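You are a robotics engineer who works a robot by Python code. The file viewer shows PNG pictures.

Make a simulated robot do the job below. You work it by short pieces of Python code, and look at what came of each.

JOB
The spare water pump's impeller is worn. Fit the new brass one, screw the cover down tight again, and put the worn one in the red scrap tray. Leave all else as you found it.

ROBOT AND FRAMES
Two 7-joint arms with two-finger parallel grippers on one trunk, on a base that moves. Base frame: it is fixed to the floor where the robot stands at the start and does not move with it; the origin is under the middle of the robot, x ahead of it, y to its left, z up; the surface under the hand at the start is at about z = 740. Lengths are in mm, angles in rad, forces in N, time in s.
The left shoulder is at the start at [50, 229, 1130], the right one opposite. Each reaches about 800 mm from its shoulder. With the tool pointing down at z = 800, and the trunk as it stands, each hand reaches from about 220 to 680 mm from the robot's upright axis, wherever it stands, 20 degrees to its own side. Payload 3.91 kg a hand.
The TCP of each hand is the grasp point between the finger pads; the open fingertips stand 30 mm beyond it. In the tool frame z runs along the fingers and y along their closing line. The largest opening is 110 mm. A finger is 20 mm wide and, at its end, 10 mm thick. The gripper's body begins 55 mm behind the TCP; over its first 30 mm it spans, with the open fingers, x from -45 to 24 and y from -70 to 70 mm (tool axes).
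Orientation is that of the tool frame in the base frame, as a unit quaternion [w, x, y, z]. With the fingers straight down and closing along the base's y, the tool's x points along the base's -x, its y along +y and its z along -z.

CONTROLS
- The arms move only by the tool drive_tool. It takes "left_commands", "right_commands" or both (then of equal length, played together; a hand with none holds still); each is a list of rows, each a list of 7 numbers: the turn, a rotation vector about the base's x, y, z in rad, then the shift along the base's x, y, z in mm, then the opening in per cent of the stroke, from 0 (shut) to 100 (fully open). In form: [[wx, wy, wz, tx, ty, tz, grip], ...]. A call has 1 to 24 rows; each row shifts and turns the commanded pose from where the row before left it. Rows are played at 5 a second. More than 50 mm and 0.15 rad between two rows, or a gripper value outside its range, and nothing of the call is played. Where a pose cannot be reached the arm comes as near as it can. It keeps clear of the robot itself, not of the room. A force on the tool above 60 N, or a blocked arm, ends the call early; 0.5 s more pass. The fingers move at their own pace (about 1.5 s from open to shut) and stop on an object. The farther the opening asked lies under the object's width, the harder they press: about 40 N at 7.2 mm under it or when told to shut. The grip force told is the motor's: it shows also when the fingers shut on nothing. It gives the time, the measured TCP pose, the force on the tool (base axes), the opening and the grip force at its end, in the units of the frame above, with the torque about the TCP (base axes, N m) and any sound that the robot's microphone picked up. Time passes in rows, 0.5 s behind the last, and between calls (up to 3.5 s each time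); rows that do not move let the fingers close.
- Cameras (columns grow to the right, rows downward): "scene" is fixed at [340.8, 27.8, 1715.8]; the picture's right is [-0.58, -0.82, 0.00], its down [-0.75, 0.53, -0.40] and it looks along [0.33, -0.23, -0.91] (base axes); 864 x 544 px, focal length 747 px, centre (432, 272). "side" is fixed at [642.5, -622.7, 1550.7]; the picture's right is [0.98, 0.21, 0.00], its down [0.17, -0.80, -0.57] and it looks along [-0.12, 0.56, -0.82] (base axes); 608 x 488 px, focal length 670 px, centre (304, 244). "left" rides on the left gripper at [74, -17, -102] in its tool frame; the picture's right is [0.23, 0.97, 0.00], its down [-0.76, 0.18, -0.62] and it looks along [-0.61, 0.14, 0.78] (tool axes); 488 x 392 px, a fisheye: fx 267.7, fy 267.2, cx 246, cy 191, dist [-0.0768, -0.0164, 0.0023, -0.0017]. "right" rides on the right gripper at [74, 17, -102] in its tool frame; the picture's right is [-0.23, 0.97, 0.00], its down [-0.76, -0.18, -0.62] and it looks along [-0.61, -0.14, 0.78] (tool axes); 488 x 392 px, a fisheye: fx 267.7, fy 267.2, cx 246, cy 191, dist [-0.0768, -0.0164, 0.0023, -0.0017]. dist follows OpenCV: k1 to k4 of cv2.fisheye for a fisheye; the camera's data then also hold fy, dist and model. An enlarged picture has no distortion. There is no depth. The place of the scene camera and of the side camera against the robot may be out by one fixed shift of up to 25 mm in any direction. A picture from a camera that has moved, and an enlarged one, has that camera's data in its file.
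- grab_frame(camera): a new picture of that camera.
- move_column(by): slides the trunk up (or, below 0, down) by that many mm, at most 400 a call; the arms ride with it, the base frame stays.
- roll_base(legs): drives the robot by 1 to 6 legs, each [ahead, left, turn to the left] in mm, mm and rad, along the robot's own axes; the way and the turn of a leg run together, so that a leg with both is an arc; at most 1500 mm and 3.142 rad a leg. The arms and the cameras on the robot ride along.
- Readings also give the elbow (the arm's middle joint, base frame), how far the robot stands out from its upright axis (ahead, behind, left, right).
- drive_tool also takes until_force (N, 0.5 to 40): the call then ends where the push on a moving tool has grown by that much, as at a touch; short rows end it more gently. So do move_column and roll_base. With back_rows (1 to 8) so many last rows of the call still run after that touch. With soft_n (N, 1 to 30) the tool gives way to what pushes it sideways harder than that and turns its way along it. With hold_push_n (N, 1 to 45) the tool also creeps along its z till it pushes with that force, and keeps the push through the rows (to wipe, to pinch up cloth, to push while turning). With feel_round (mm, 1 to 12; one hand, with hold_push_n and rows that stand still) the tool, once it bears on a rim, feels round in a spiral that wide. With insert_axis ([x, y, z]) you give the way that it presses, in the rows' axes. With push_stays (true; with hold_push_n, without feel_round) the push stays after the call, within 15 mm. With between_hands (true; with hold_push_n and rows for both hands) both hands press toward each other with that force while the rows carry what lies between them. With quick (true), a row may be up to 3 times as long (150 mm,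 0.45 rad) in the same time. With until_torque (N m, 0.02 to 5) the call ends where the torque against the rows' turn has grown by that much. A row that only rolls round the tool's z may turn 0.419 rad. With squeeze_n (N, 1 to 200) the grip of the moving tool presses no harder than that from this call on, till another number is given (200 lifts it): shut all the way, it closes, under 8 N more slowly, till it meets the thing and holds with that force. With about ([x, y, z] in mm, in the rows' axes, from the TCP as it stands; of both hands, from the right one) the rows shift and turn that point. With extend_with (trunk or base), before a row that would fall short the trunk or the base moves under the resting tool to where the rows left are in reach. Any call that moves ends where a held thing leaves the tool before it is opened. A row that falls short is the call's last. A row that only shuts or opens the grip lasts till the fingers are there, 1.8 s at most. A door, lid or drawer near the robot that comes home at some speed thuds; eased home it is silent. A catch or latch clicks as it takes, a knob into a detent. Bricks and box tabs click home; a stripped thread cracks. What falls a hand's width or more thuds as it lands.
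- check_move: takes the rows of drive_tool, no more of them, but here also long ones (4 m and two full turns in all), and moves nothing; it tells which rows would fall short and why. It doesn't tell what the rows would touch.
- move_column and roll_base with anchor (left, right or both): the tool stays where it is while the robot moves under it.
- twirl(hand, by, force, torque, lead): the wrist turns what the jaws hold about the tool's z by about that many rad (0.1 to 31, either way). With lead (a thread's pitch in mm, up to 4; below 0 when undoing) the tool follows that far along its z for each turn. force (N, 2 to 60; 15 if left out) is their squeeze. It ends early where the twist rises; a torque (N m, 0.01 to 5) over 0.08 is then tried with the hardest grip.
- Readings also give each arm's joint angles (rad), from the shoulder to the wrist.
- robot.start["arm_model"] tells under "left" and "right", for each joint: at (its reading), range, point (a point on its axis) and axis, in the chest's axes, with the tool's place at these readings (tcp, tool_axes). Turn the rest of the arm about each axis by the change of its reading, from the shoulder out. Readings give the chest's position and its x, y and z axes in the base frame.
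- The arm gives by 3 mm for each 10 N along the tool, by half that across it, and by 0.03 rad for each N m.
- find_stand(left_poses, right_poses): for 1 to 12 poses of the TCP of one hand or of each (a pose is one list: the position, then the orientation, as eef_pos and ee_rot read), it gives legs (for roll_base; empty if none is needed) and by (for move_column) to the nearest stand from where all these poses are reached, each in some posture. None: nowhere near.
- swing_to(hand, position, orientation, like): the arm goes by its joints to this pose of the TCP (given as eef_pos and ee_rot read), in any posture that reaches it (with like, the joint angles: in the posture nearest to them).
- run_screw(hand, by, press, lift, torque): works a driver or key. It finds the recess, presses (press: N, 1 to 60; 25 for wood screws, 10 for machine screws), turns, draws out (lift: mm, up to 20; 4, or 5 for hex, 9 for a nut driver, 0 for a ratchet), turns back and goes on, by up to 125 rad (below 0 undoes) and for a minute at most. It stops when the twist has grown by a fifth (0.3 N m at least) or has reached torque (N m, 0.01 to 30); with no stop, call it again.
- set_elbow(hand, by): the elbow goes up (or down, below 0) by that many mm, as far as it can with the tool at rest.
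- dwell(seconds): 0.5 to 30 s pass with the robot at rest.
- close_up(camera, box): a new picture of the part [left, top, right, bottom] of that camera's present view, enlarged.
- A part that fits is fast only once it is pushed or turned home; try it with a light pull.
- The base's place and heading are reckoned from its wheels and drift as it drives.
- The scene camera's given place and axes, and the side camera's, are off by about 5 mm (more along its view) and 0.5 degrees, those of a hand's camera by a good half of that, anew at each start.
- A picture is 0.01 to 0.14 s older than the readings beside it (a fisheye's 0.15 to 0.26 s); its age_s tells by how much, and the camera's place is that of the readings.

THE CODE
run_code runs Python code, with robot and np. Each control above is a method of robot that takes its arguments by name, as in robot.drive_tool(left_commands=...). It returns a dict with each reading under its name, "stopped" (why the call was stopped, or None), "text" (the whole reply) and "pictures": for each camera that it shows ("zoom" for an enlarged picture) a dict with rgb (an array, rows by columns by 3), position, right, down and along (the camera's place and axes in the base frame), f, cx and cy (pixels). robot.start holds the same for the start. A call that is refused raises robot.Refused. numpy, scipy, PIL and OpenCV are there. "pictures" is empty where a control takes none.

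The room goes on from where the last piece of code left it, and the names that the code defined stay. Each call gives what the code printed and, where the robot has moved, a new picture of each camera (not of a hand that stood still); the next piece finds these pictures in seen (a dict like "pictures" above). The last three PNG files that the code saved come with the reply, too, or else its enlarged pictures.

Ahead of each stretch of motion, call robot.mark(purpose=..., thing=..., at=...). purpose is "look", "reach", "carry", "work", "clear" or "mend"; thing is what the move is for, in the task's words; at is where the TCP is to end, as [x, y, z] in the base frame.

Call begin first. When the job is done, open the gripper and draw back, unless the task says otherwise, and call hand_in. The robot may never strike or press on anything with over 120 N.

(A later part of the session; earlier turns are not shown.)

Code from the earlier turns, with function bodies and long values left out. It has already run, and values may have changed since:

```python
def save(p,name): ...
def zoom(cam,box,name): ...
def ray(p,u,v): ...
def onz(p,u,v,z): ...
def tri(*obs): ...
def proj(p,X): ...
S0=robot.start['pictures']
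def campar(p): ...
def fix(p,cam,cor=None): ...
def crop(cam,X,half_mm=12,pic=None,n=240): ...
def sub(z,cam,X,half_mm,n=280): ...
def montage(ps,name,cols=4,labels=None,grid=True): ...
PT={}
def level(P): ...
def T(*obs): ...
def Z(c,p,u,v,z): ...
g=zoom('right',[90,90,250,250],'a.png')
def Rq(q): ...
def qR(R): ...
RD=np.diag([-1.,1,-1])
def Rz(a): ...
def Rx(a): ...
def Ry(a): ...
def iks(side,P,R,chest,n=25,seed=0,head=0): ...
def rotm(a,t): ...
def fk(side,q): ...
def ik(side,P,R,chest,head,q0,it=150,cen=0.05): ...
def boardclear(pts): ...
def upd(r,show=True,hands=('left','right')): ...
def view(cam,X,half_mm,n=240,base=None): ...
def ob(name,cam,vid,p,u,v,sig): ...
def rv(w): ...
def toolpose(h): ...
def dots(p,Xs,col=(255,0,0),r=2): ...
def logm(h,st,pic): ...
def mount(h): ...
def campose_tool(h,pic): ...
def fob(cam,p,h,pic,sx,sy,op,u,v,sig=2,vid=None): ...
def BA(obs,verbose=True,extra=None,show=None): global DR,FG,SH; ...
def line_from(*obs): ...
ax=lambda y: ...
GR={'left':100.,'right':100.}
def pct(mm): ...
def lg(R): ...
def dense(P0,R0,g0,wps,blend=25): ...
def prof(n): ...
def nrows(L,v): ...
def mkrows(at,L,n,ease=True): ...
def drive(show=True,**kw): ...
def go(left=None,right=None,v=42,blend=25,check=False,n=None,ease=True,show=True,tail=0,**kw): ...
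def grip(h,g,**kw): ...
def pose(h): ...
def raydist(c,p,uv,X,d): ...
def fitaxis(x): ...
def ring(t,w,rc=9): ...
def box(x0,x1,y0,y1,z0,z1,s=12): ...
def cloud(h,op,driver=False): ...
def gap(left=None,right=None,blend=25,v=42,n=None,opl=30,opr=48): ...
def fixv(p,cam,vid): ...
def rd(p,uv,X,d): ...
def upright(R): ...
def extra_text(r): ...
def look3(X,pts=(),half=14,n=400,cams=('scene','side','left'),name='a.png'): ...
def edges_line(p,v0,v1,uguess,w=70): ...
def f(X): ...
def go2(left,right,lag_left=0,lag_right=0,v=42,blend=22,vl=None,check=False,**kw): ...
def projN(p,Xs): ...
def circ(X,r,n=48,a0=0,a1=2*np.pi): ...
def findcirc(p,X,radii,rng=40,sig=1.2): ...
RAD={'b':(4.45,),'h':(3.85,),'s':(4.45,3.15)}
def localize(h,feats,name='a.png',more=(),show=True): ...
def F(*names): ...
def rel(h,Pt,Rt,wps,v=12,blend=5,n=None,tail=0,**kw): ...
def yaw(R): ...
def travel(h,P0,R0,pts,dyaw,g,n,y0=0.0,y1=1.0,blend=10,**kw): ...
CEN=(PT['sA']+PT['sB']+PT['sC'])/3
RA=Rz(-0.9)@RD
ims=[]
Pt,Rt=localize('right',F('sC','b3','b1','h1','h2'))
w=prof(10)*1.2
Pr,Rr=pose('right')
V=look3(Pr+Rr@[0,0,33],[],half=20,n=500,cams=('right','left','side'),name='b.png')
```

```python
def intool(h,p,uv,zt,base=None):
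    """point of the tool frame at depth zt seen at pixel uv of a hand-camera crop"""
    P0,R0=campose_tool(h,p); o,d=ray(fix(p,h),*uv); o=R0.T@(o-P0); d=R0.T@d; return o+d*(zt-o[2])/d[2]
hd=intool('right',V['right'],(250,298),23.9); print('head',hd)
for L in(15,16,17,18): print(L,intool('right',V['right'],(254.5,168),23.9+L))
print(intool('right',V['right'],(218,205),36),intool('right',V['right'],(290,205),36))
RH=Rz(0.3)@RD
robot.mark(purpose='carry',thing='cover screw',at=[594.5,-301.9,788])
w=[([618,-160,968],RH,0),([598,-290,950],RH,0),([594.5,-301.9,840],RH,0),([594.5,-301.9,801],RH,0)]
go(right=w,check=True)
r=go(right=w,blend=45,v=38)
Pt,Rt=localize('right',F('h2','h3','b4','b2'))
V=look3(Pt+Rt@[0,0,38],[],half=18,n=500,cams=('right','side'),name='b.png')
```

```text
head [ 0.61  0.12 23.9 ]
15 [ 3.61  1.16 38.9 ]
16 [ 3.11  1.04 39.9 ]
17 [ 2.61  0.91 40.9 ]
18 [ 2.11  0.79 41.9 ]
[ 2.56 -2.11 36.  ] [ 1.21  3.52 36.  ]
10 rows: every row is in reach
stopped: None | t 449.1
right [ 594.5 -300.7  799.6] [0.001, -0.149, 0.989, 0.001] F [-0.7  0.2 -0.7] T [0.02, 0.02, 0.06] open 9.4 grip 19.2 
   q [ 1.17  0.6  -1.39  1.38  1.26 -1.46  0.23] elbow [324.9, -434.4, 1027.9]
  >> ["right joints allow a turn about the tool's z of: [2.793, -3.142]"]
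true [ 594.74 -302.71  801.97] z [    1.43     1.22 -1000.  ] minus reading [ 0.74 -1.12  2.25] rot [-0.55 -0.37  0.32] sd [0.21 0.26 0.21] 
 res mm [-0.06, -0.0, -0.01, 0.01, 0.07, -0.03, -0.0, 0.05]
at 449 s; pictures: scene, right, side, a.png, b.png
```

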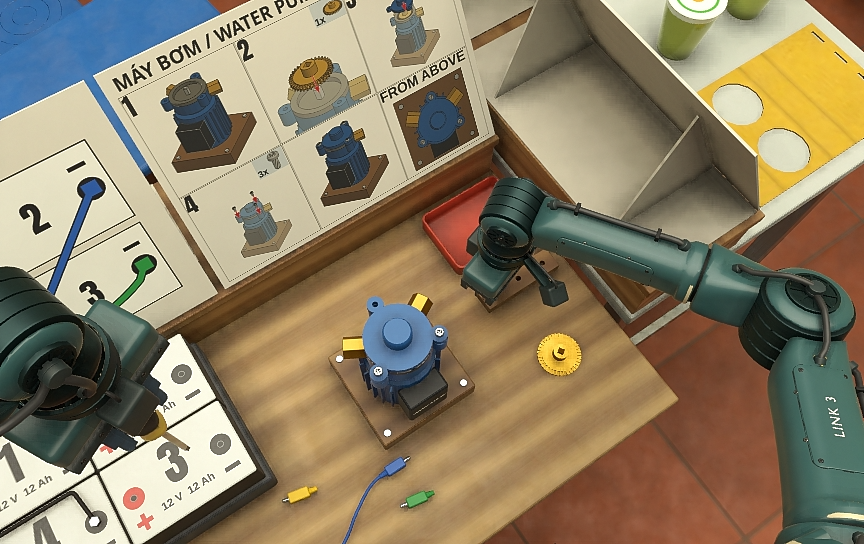

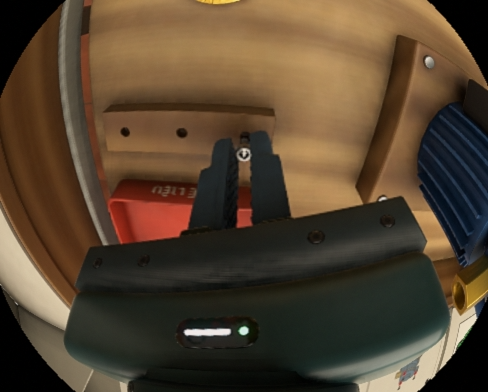

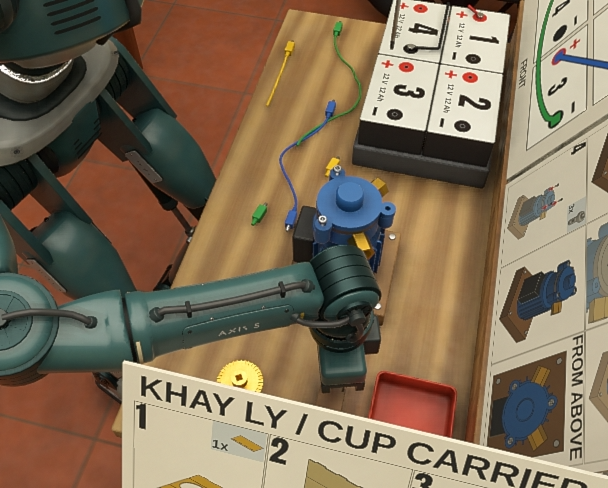

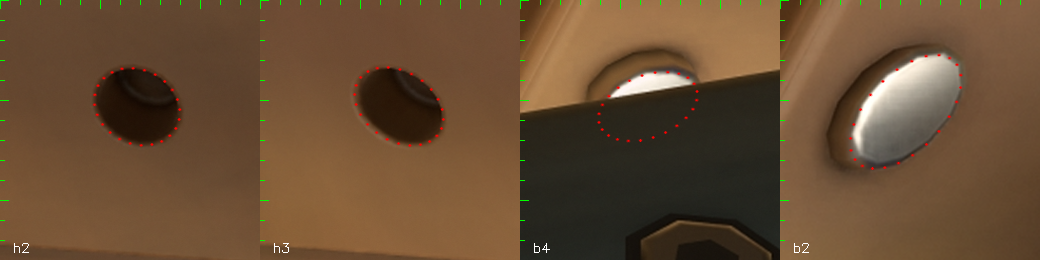

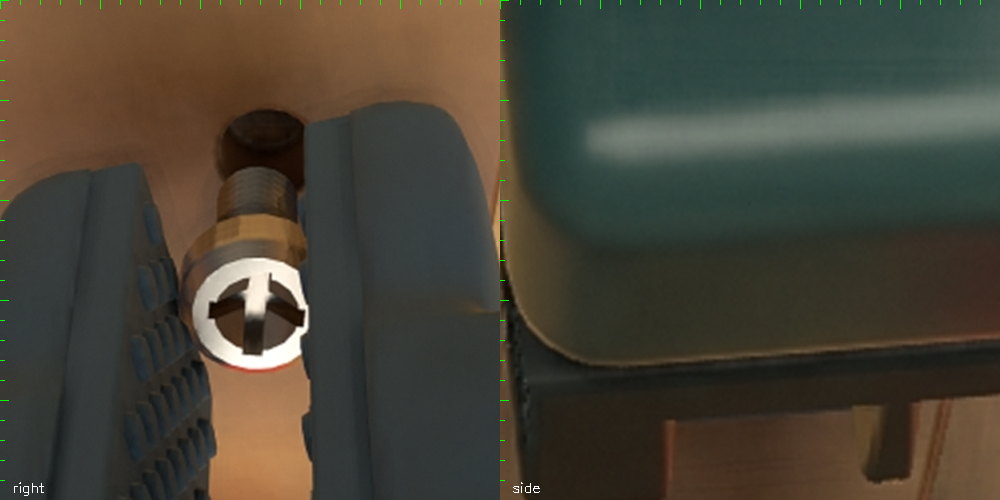

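```python
SC=np.array([0.5,0.3,0]); Ru=upright(Rt)
t0=np.array([*PT['h1'][:2],797.0])-Ru@SC
d=t0-Pt; w=lg(Ru@Rt.T)
rows=[[*(w/2),*(d/2),0]]*2+[[0,0,0,0,0,-1.3,0]]*8
r=drive(right_commands=[list(map(float,x)) for x in rows],until_force=2.5)
Pt,Rt=localize('right',F('h2','h3','b2')); print(Pt+Rt@[0.5,0.3,40]-PT['h1'])
V=look3(Pt+Rt@[0,0,32],[],half=18,n=500,cams=('right',),name='b.png')
```

```text
stopped: stopped in row 10 (right hand): the force on the tool changed by as much as was asked; the commanded pose now lies on the row's line, as far along as the tool got | t 451.5
right [ 593.6 -301.3  788.5] [0.001, -0.149, 0.989, 0.001] F [ 0.  -0.2  1.3] T [-0.02, -0.01, 0.01] open 9.4 grip 19.4 
   q [ 1.15  0.59 -1.4   1.37  1.25 -1.44  0.22] elbow [328.1, -431.1, 1023.3]
  >> ["right joints allow a turn about the tool's z of: [3.665, -3.142]", "stopped in row 10 (right hand): the force on the tool changed by as much as was asked; the commanded pose now lies on the row's line, as far along as the tool got"]
true [ 594.65 -302.22  788.35] z [   1.76    2.63 -999.99] minus reading [ 0.23 -0.71 -0.79] rot [-0.67 -0.33  0.56] sd [0.21 0.27 0.24] 
 res mm [0.01, -0.03, -0.0, 0.01, -0.02, -0.01]
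[-0.32 -0.03 -6.22]
at 451 s; pictures: scene, right, side, a.png, b.png
```

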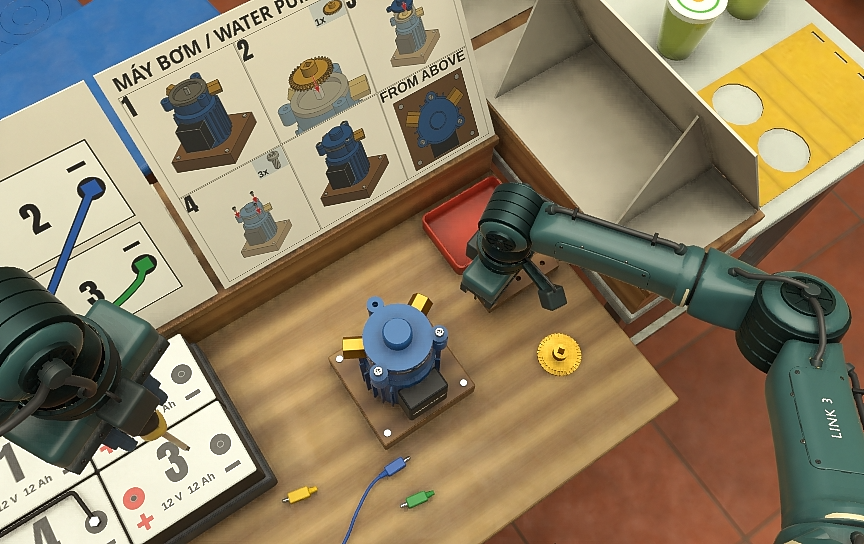

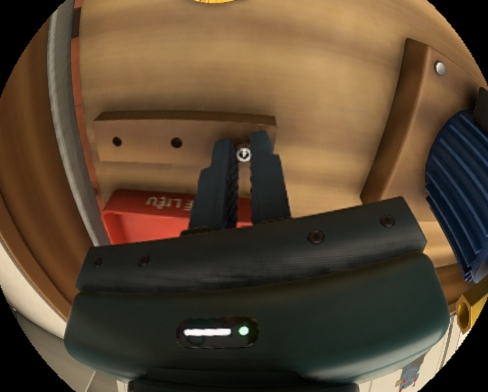

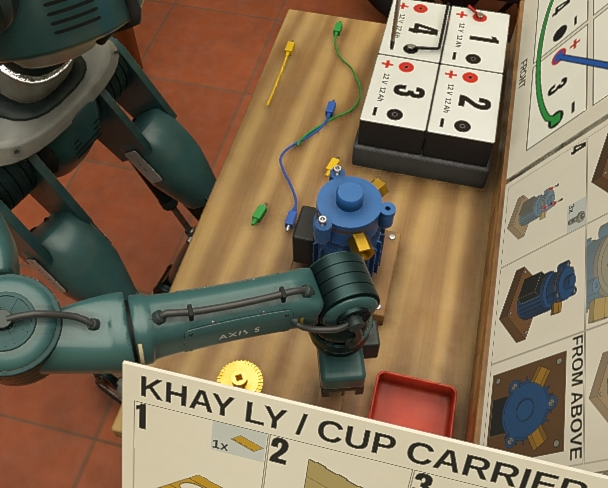

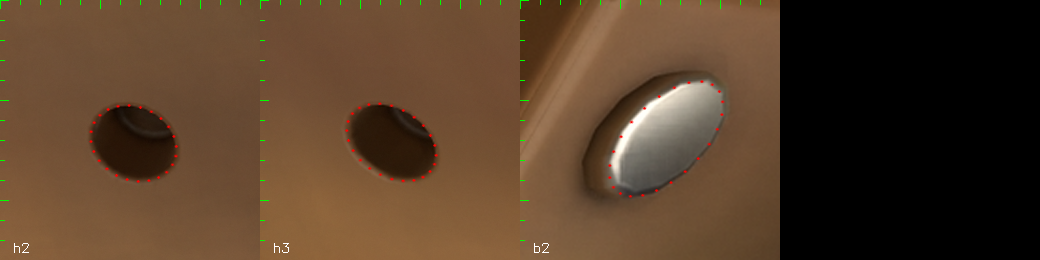

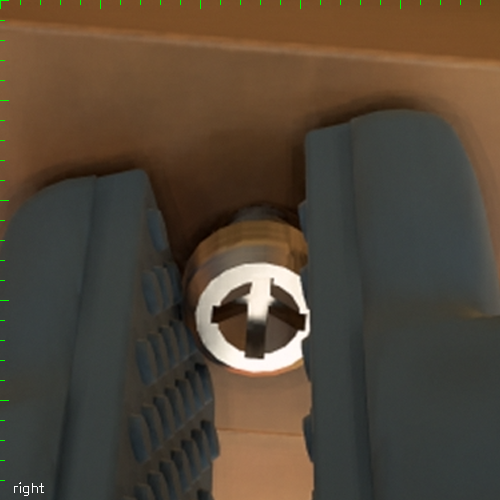

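```python
BLK_PUT=(Pt.copy(),Rt.copy())
robot.mark(purpose='clear',thing='cover screw',at=[594.5,-302,830])
r=grip('right',pct(19),show=False)
robot.mark(purpose='reach',thing='pump cover',at=[*CEN[:2],938])
w=[([594.5,-301.9,850],None,pct(19)),([590,-270,968],None,pct(36)),([574.3,-136,972],RD,pct(46)),([574.3,-132.8,956],RD,pct(46))]
r=go(right=w,blend=40,v=40)
Pt,Rt=localize('right',F('b2','b3','h2','h3','sB','sC'))
V=look3([*PT['h1'][:2],762],[PT['h1']+[0,0,k] for k in(0,5,10)],half=14,n=400,cams=('side','scene','right'),name='b.png')
def cover_ears(cam='side',guess=None,z=905.3,names=('sA','sB','sC'),name='c.png'):
    out={};ims=[];base=robot.grab_frame(camera=cam)['pictures'][cam]
    for n in names:
        X=np.array([*(guess or PT)[n][:2],z]); p=view(cam,X,16,n=320,base=base); uv,q=findcirc(p,X,(10.0,),rng=30); ims.append(q); out[n]=onz(fix(p,cam),*uv,z)
    montage(ims,name,cols=3); return out
ce=cover_ears('side',names=('sA','sB')); print({k:v-PT[k] for k,v in ce.items()})
```

```text
stopped: None | t 454.8
right [ 574.2 -131.   956.3] [-0.002, 0.0, 1.0, -0.003] F [ 0.  -1.1  0.4] T [0.01, -0.04, 0.0] open 46.4 grip 0.1 
   q [ 1.44  0.32 -1.36  1.58  1.45 -1.74  1.  ] elbow [396.8, -369.5, 1095.9]
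  >> ["right joints allow a turn about the tool's z of: [2.094, -4.014]"]
true [ 574.33 -132.16  955.96] z [  -4.18   -8.06 -999.96] minus reading [ 0.18 -0.58 -0.51] rot [-2.92  0.13 -1.87] sd [0.2  0.16 0.32] 
 res mm [-0.11, 0.06, 0.01, 0.01, -0.07, -0.06, 0.07, 0.02, 0.05, -0.09, 0.05, 0.04]
{'sA': array([ 0.91, -0.16, -3.59]), 'sB': array([ 1.23, -0.65, -3.64])}
at 455 s; pictures: scene, right, side, a.png, b.png, c.png
```

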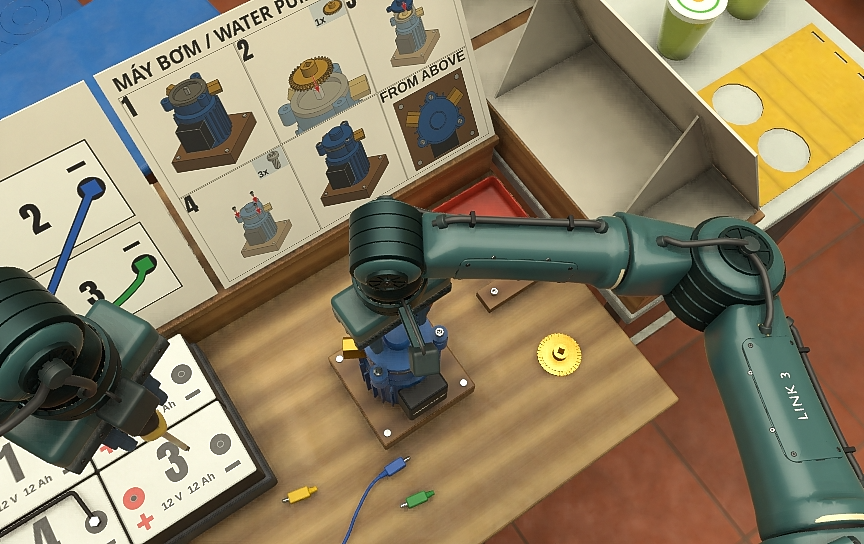

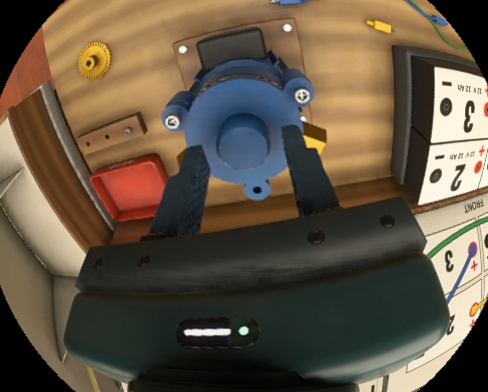

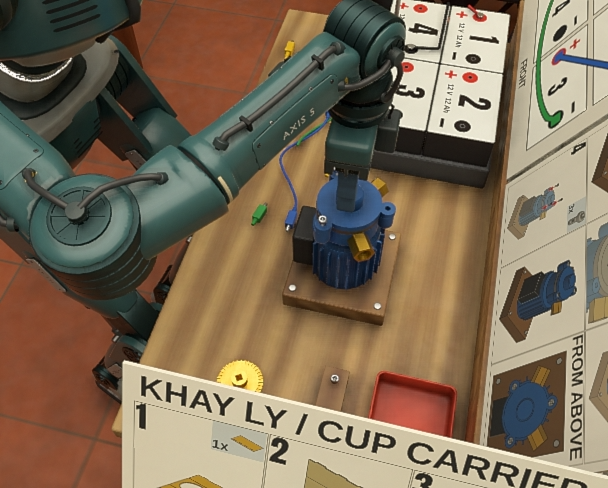

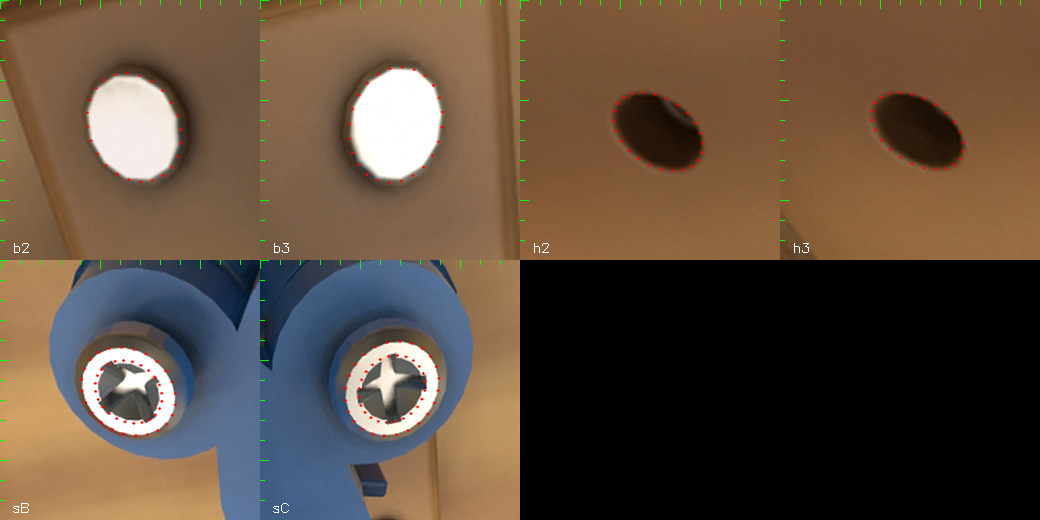

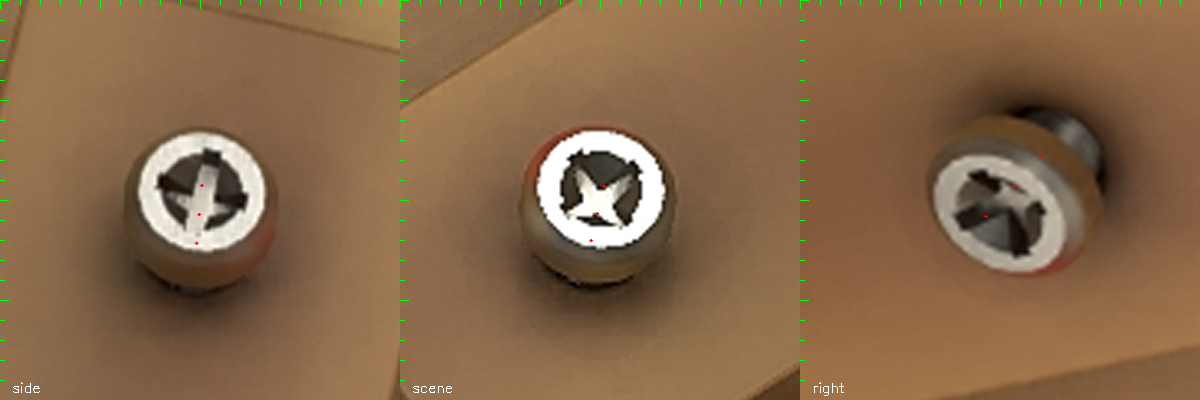

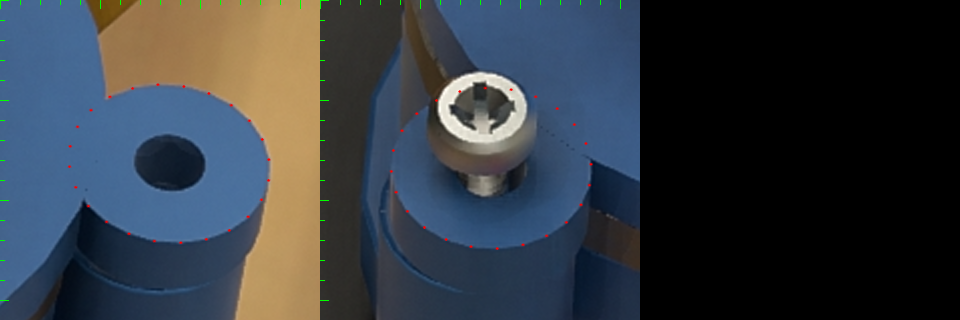

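```python
r=rel('right',Pt,Rt,[([574.9,-132.9,937.8],upright(Rt),pct(42))],v=9,show=False)
r=grip('right',0,squeeze_n=30)
COV_PICK=localize('right',F('b2','b3','h2','h3','sB','sC'))
robot.mark(purpose='carry',thing='pump cover',at=[*CEN[:2],962])
r=drive(right_commands=[[0,0,0,0,0,s,0] for s in(1.5,2,2.5,2.5,2.5,3,4,4,4)],until_force=8)
V=look3([*CEN[:2],915],[],half=65,n=600,cams=('right','side','left'),name='b.png')
```

```text
stopped: None | t 456.9
right [ 575.8 -132.3  936.6] [0.002, 0.0, 1.0, 0.002] F [-0.1  0.4 -0.2] T [-0.09, 0.03, -0.04] open 33.8 grip 27.9 
   q [ 1.41  0.33 -1.38  1.59  1.42 -1.71  0.99] elbow [392.6, -373.2, 1089.3]
  >> ["right joints allow a turn about the tool's z of: [2.094, -3.84]"]
true [ 575.27 -133.06  937.94] z [    2.32     1.6  -1000.  ] minus reading [-0.42 -0.59  0.56] rot [-1.23  1.07 -2.1 ] sd [0.19 0.14 0.29] 
 res mm [-0.09, 0.05, 0.01, 0.0, -0.04, -0.04, 0.04, 0.0, 0.02, -0.07, 0.04, 0.05]
stopped: stopped in row 9 (right hand): the held thing left the tool; the commanded pose is now the measured one | t 459.8
right [ 576.2 -132.2  965. ] [-0.002, 0.001, 1.0, 0.006] F [0.6 0.1 0.1] T [-0.02, 0.0, 0.01] open 0.2 grip 10.2 
   q [ 1.45  0.32 -1.34  1.58  1.46 -1.76  0.99] elbow [395.9, -371.0, 1099.7]
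  >> ["right joints allow a turn about the tool's z of: [2.094, -3.84]", 'stopped in row 9 (right hand): the held thing left the tool; the commanded pose is now the measured one']
at 460 s; pictures: scene, right, side, a.png, b.png
```

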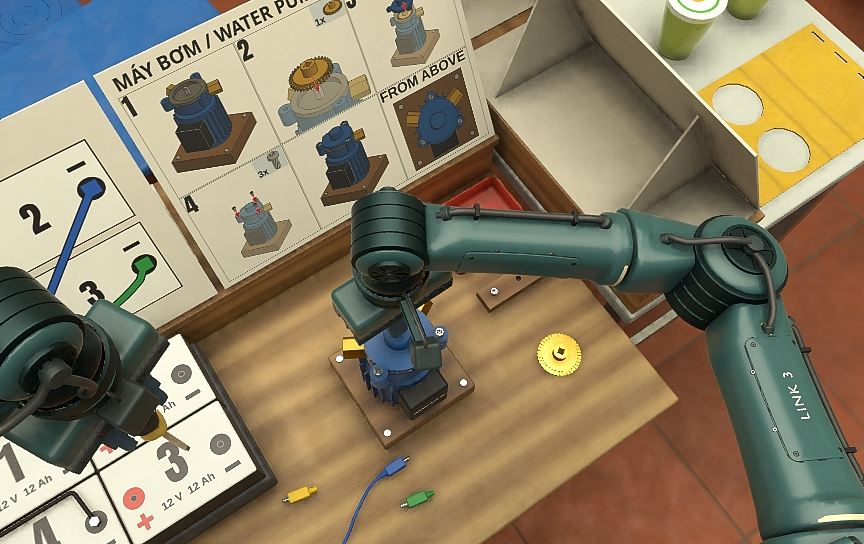

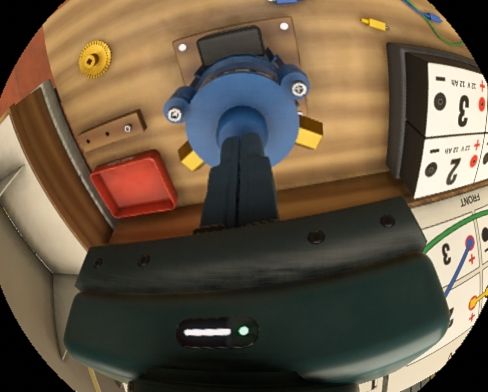

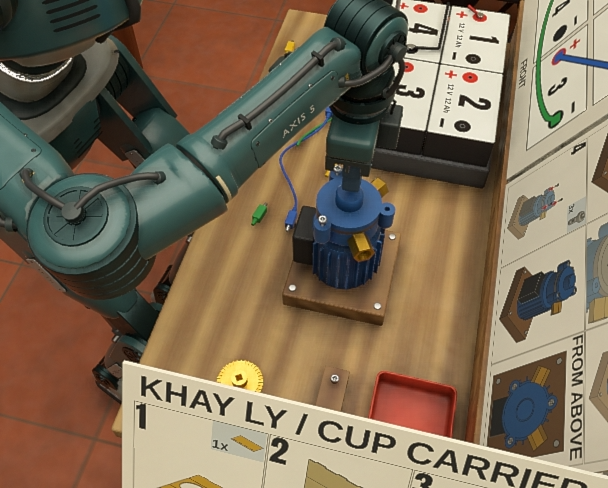

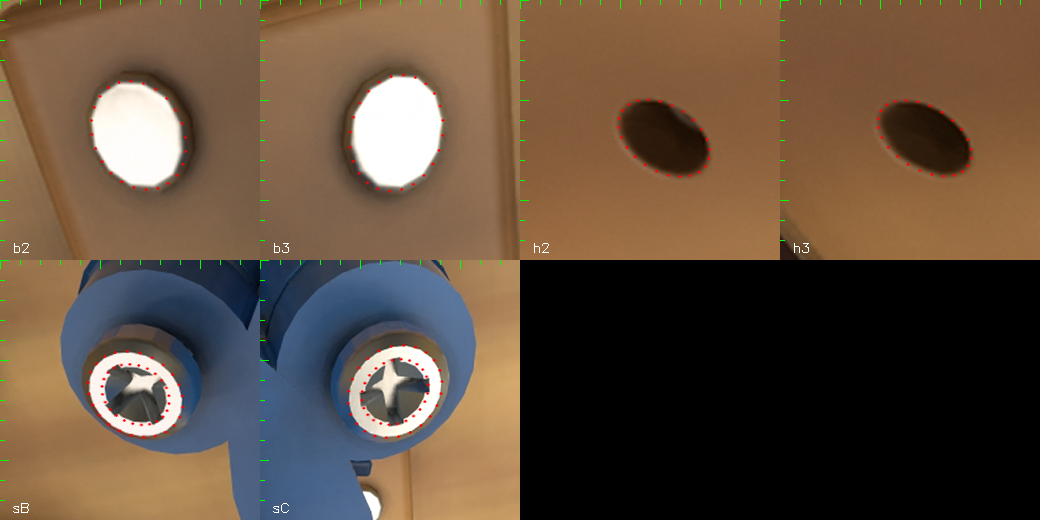

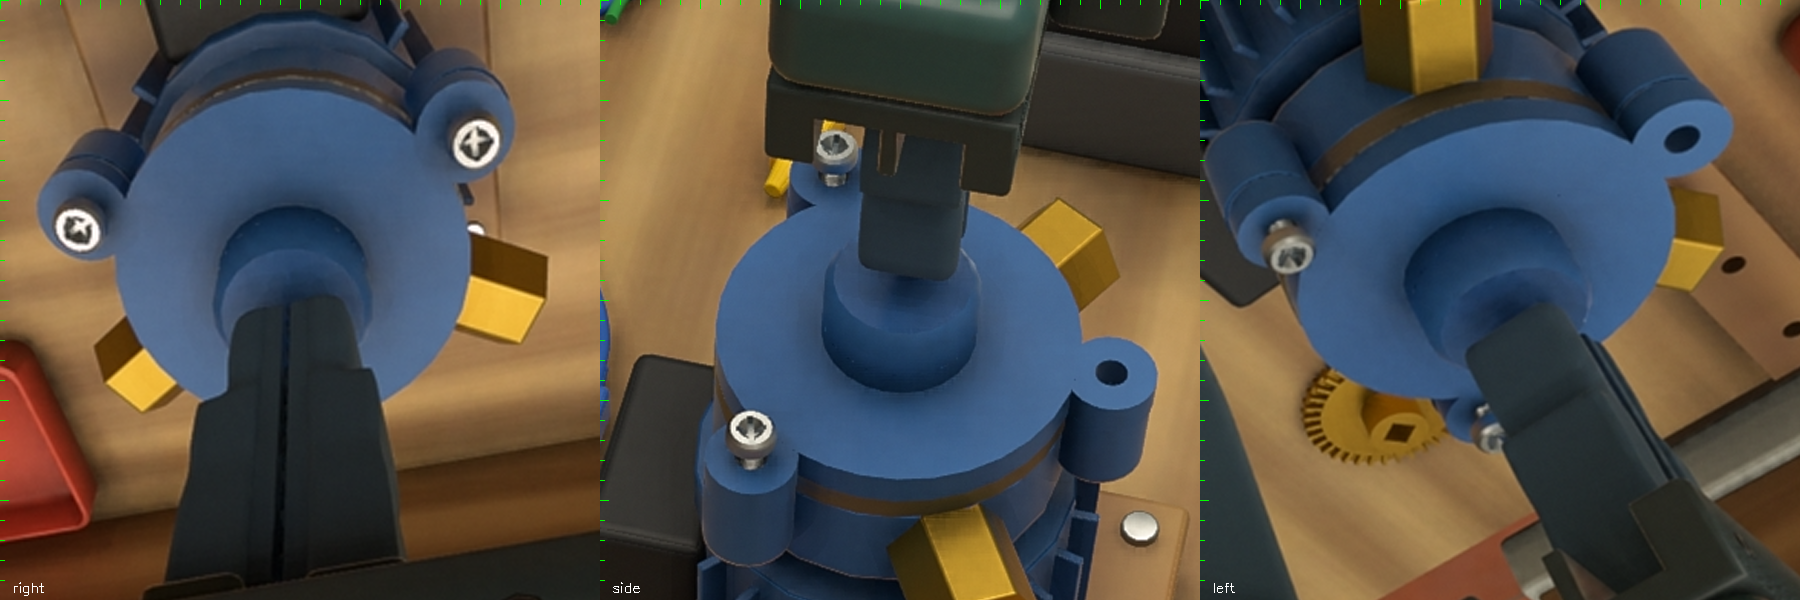

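```python
GR['right']=0
Pt,Rt=localize('right',F('b2','b3','h2','h3'))
def fixt(p,h,Pt,Rt):
    """hand-camera crop re-posed to the true hand pose"""
    P0,R0=campose_tool(h,p); g=fix(p,h); Rv=Rt@R0.T; g['position']=Pt+Rv@(g['position']-P0)
    for k in('right','down','along'): g[k]=Rv@g[k]
    return g
def measure(X,rad,cams=('side','scene','right'),half=None,rng=35,T_=None,name='b.png'):
    obs=[];ims=[]
    for c in cams:
        p=view(c,X,half or max(rad)+8,n=300,base=robot.grab_frame(camera=c)['pictures'][c]); uv,q=findcirc(p,X,rad,rng=rng); ims.append(q)
        obs.append((fixt(p,c,*T_) if c=='right' and T_ else fix(p,c),*uv))
    return obs,ims
allims=[]
for n,cams in(('sB',('side','scene','right')),('sC',('side','right'))):
    o,ims=measure(PT[n]+[0,0,5.35],RAD['s'],cams,T_=(Pt,Rt)); allims+=ims; X,e=tri(*o); print(n,X-PT[n],e)
for n,cams in(('sA',('side',)),('sB',('side','right')),('sC',('right',))):
    o,ims=measure(np.array([*PT[n][:2],905]),(10.,),cams,T_=(Pt,Rt)); allims+=ims; print('ear',n,[onz(*x,905)-PT[n] for x in o])
montage(allims,'b.png',cols=5)
```

```text
true [ 576.35 -133.26  965.53] z [  -3.62    7.05 -999.97] minus reading [ 0.71 -0.34  0.56] rot [-3.14 -2.57 -1.43] sd [0.75 0.53 0.6 ] 
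 res mm [0.09, -0.02, -0.03, 0.01, -0.04, -0.01, -0.01, 0.04]
sB [ 0.22 -0.22  5.57] [0.24 0.4  0.46]
sC [ 0.12 -0.61  6.22] [0.23 0.23]
ear sA [array([ 0.43, -0.84, -3.89])]
ear sB [array([ 0.36, -0.84, -3.94]), array([ 1.13, -1.36, -3.94])]
ear sC [array([ 1.06, -1.1 , -3.96])]
at 460 s; pictures: a.png, b.png
```

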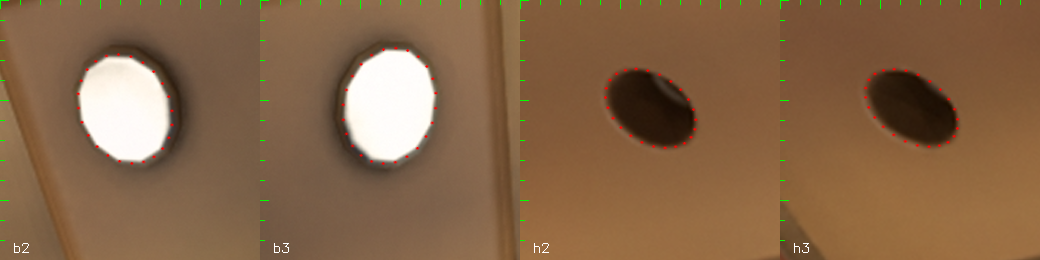

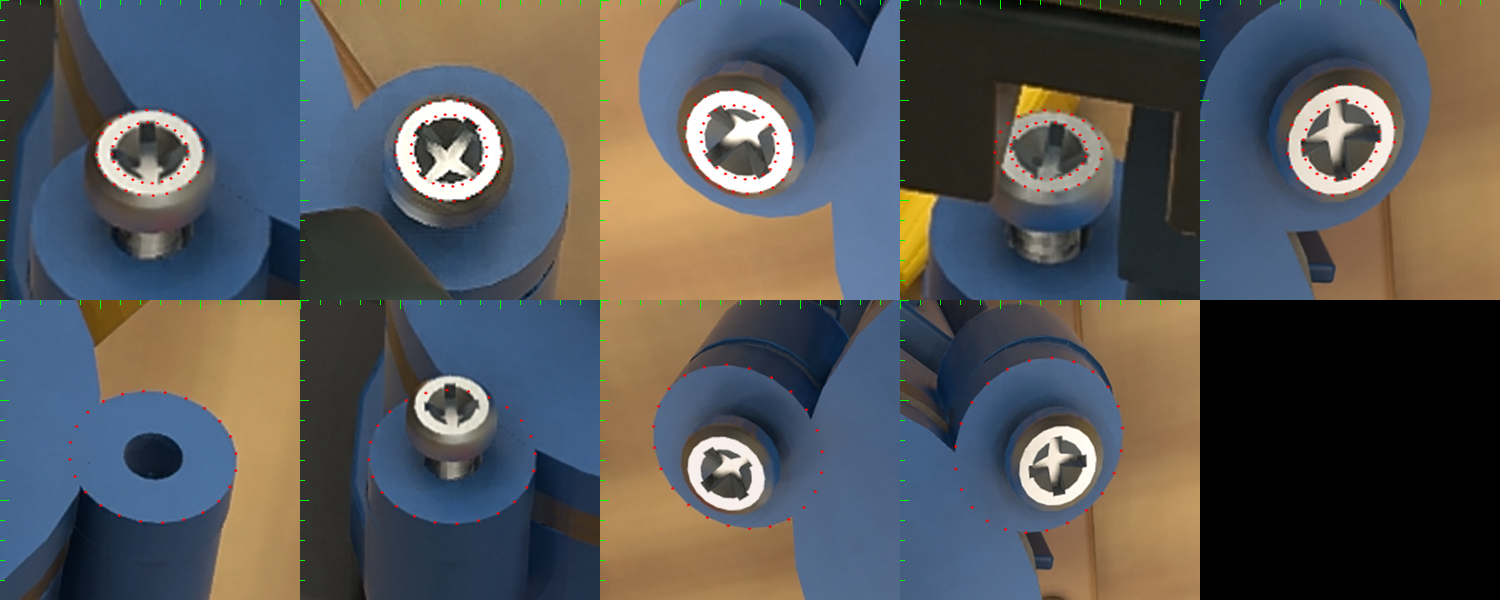

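```python
robot.mark(purpose='mend',thing='cover screw',at=[549.2,-172.9,937.6])
RB=Rz(-1.3)@RD
r=rel('right',Pt,Rt,[([549.2,-172.9,964],RB,pct(19)),([549.2,-172.9,950],RB,pct(19))],v=46,blend=10)
Pt,Rt=localize('right',F('sB','sC','b2','b3','h3','h2'))
V=look3(PT['sB']+[0,0,5],[],half=30,n=500,cams=('right',),name='b.png')
print('box edge',[Z('scene',S0['scene'],u,v,861) for u,v in((645,292),(497,100))])
```

```text
stopped: None | t 462.9
right [ 549.1 -172.7  949.2] [0.002, 0.606, 0.795, -0.001] F [-0.5 -0.7  0.3] T [-0.01, 0.0, 0.01] open 18.9 grip 0.1 
   q [ 1.4   0.47 -1.35  1.74  1.44 -1.74  2.29] elbow [366.3, -411.8, 1092.3]
  >> ["right joints allow a turn about the tool's z of: [0.698, -5.236]"]
true [ 548.49 -172.9   949.1 ] z [  -0.82   -5.78 -999.98] minus reading [-0.11 -0.43 -0.31] rot [-3.55  0.93 -1.98] sd [0.21 0.17 0.37] 
 res mm [-0.12, 0.01, 0.16, 0.03, -0.07, -0.07, 0.05, 0.04, 4.15, 2.25, -2.88, -3.2]
box edge [array([ 459.62, -421.29,  861.  ]), array([ 792.51, -447.4 ,  861.  ])]
at 463 s; pictures: scene, right, side, a.png, b.png
```

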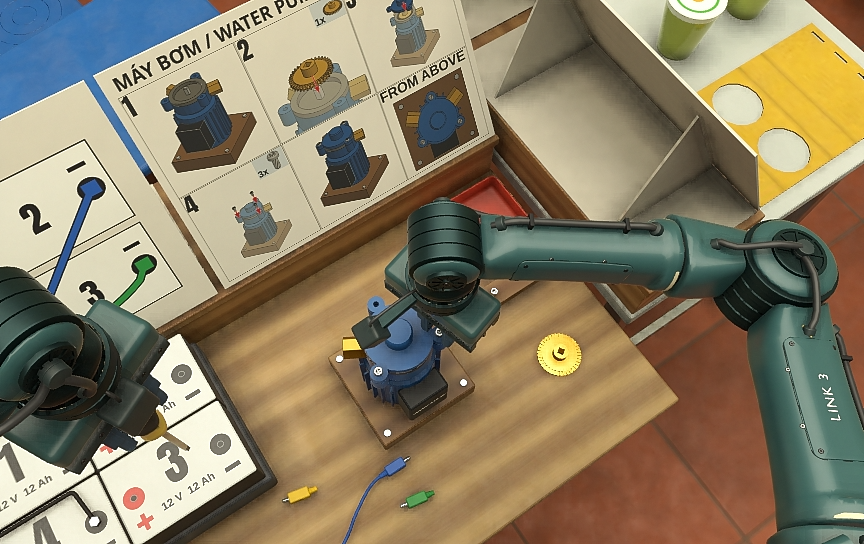

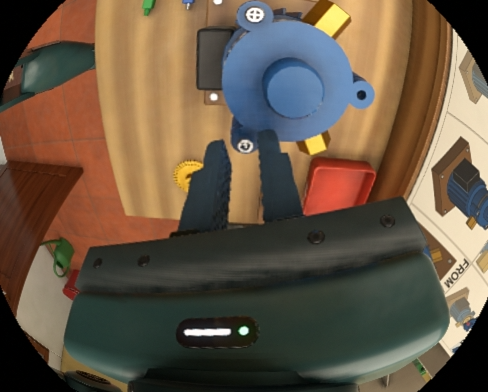

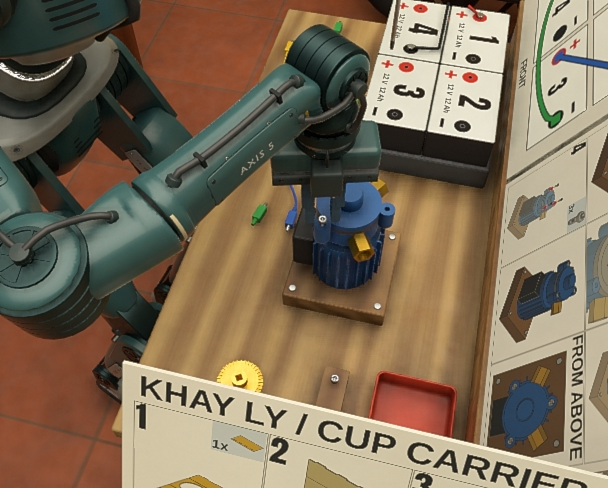

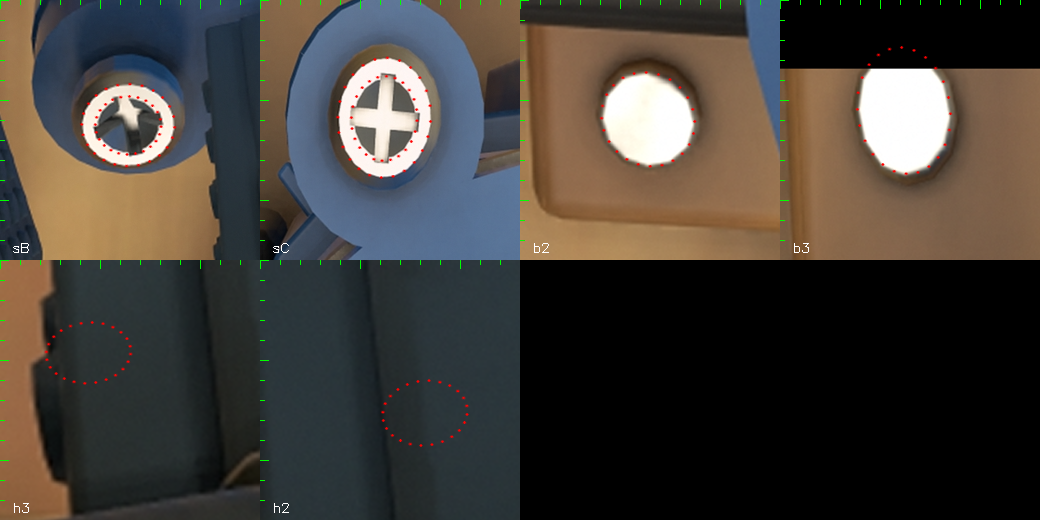

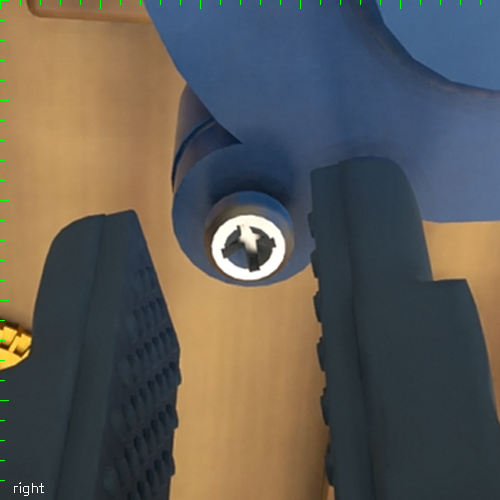

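```python
ze=zoom('scene',[480,80,700,320],'c.png')
x_,d_=line_from(('right',g,(349,162),(437,405)),('scene',S0['scene'],(645,292),(497,100)))
print([x_+d_*(x-x_[0])/d_[0] for x in(460,520,592,660)])
Pt,Rt=localize('right',F('sB','sC','b2','b3'))
r=rel('right',Pt,Rt,[([*PT['sB'][:2],937.6],upright(Rt),pct(18))],v=8,show=False)
r=grip('right',0,squeeze_n=14,show=False)
robot.mark(purpose='work',thing='cover screw',at=[549.2,-172.9,957])
w=prof(10)*1.2
r=drive(right_commands=[[0,0,float(a),0,0,float(a)*0.7,0] for a in w])
r=drive(right_commands=[[0,0,0,0,0,s,0] for s in(1,1.5,2,3,3,4,4)],until_force=4)
Pr,Rr=pose('right')
V=look3(Pr+Rr@[0,0,33],[],half=20,n=500,cams=('right','side'),name='b.png')
```

```text
[array([ 460.  , -434.25,  834.59]), array([ 520.  , -430.74,  851.36]), array([ 592.  , -426.53,  871.5 ]), array([ 660.  , -422.56,  890.51])]
true [ 548.45 -172.94  949.03] z [  -0.92   -5.74 -999.98] minus reading [-0.14 -0.47 -0.38] rot [-3.51  1.02 -2.96] sd [0.2  0.17 0.37] 
 res mm [-0.08, 0.01, 0.12, -0.03, -0.01, -0.04, -0.01, 0.07]
stopped: None | t 467.0
right [ 548.5 -172.2  936.6] [-0.002, 0.05, 0.999, -0.001] F [ 0.7 -1.4 -0.1] T [-0.05, -0.02, -0.05] open 10.0 grip 19.3 
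   q [ 1.45  0.48 -1.42  1.74  1.48 -1.68  1.09] elbow [369.0, -410.5, 1099.5]
  >> ["right joints allow a turn about the tool's z of: [1.92, -4.014]"]
stopped: stopped in row 3 (right hand): the force on the tool changed by as much as was asked; the commanded pose now lies on the row's line, as far along as the tool got | t 468.0
right [ 548.7 -171.9  936.8] [-0.002, 0.05, 0.999, -0.001] F [-0.3  0.2 -0.1] T [-0.02, 0.03, -0.03] open 9.9 grip 19.1 
   q [ 1.44  0.48 -1.42  1.73  1.48 -1.68  1.09] elbow [369.0, -410.5, 1099.5]
  >> ["right joints allow a turn about the tool's z of: [1.92, -4.014]", "stopped in row 3 (right hand): the force on the tool changed by as much as was asked; the commanded pose now lies on the row's line, as far along as the tool got"]
at 468 s; pictures: scene, right, side, c.png, a.png, b.png
```

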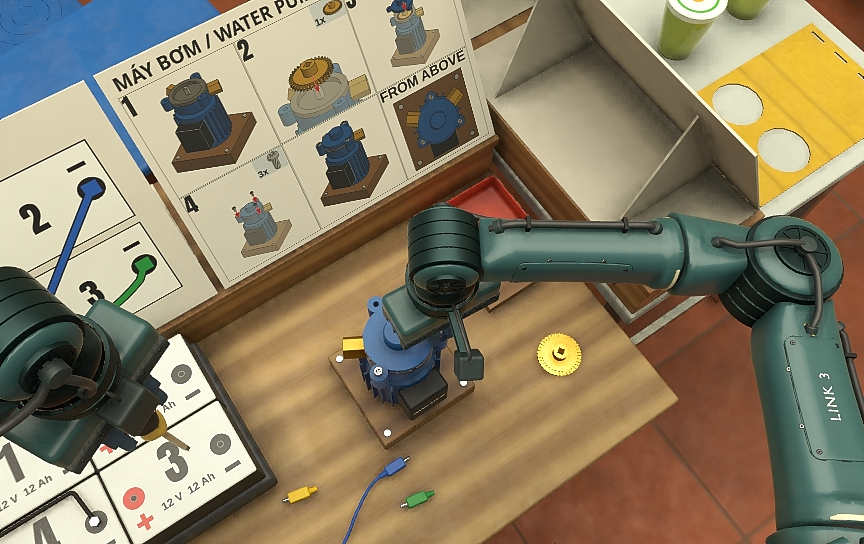

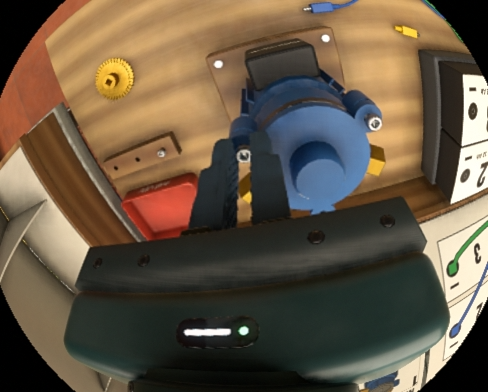

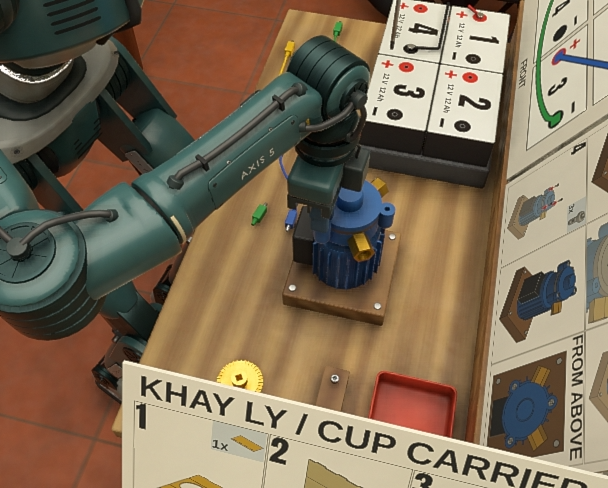

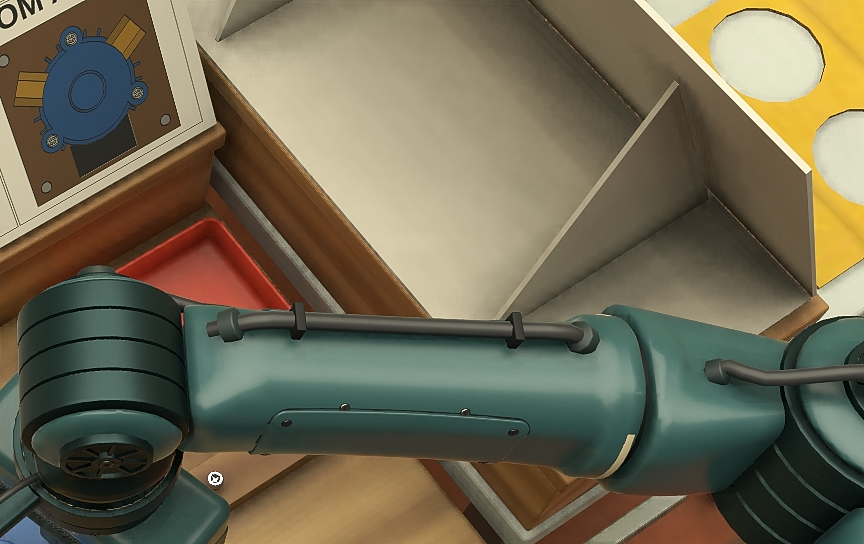

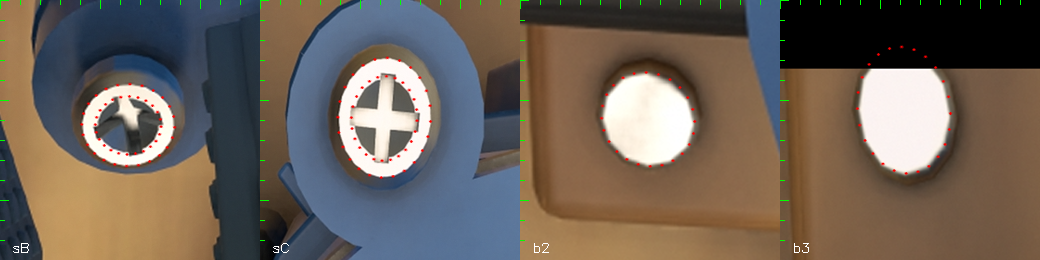

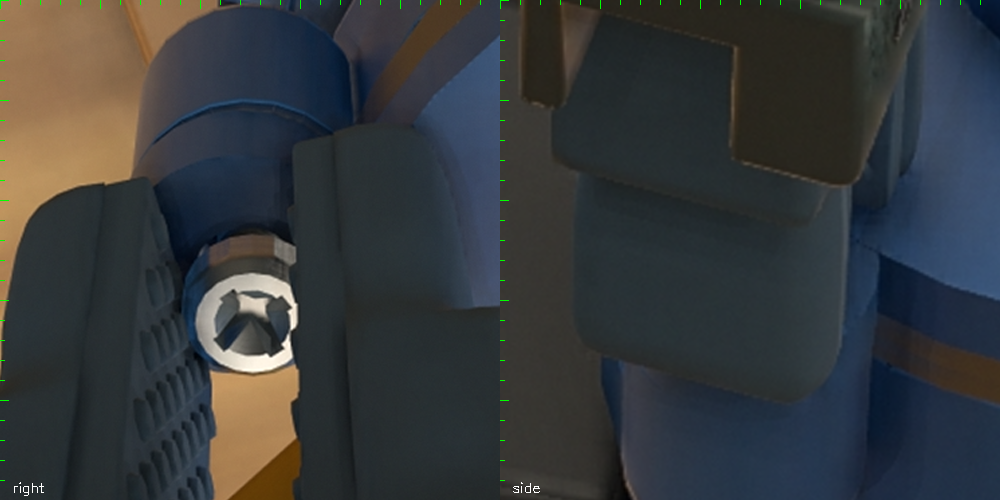

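```python
r=robot.twirl(hand='right',by=-7,force=14,lead=-1); upd(r,True,('right',)); print(extra_text(r))
Pr,Rr=pose('right')
V=look3(Pr+Rr@[0,0,30],[],half=20,n=500,cams=('right','side'),name='b.png')
```

```text
stopped: it has come off its thread and is still held | t 475.9
right [ 550.3 -173.3  943.5] [-0.001, 0.977, 0.211, -0.001] F [-0.7 -0.4 -0.6] T [0.01, 0.03, 0.0] open 9.9 grip 18.7 
   q [ 1.46  0.48 -1.43  1.73  1.49 -1.67 -2.58] elbow [369.2, -410.8, 1105.0]
['fingers rolled: -3.665', 'strokes: 2', 'stopped: it has come off its thread and is still held']
at 476 s; pictures: scene, right, side, b.png
```

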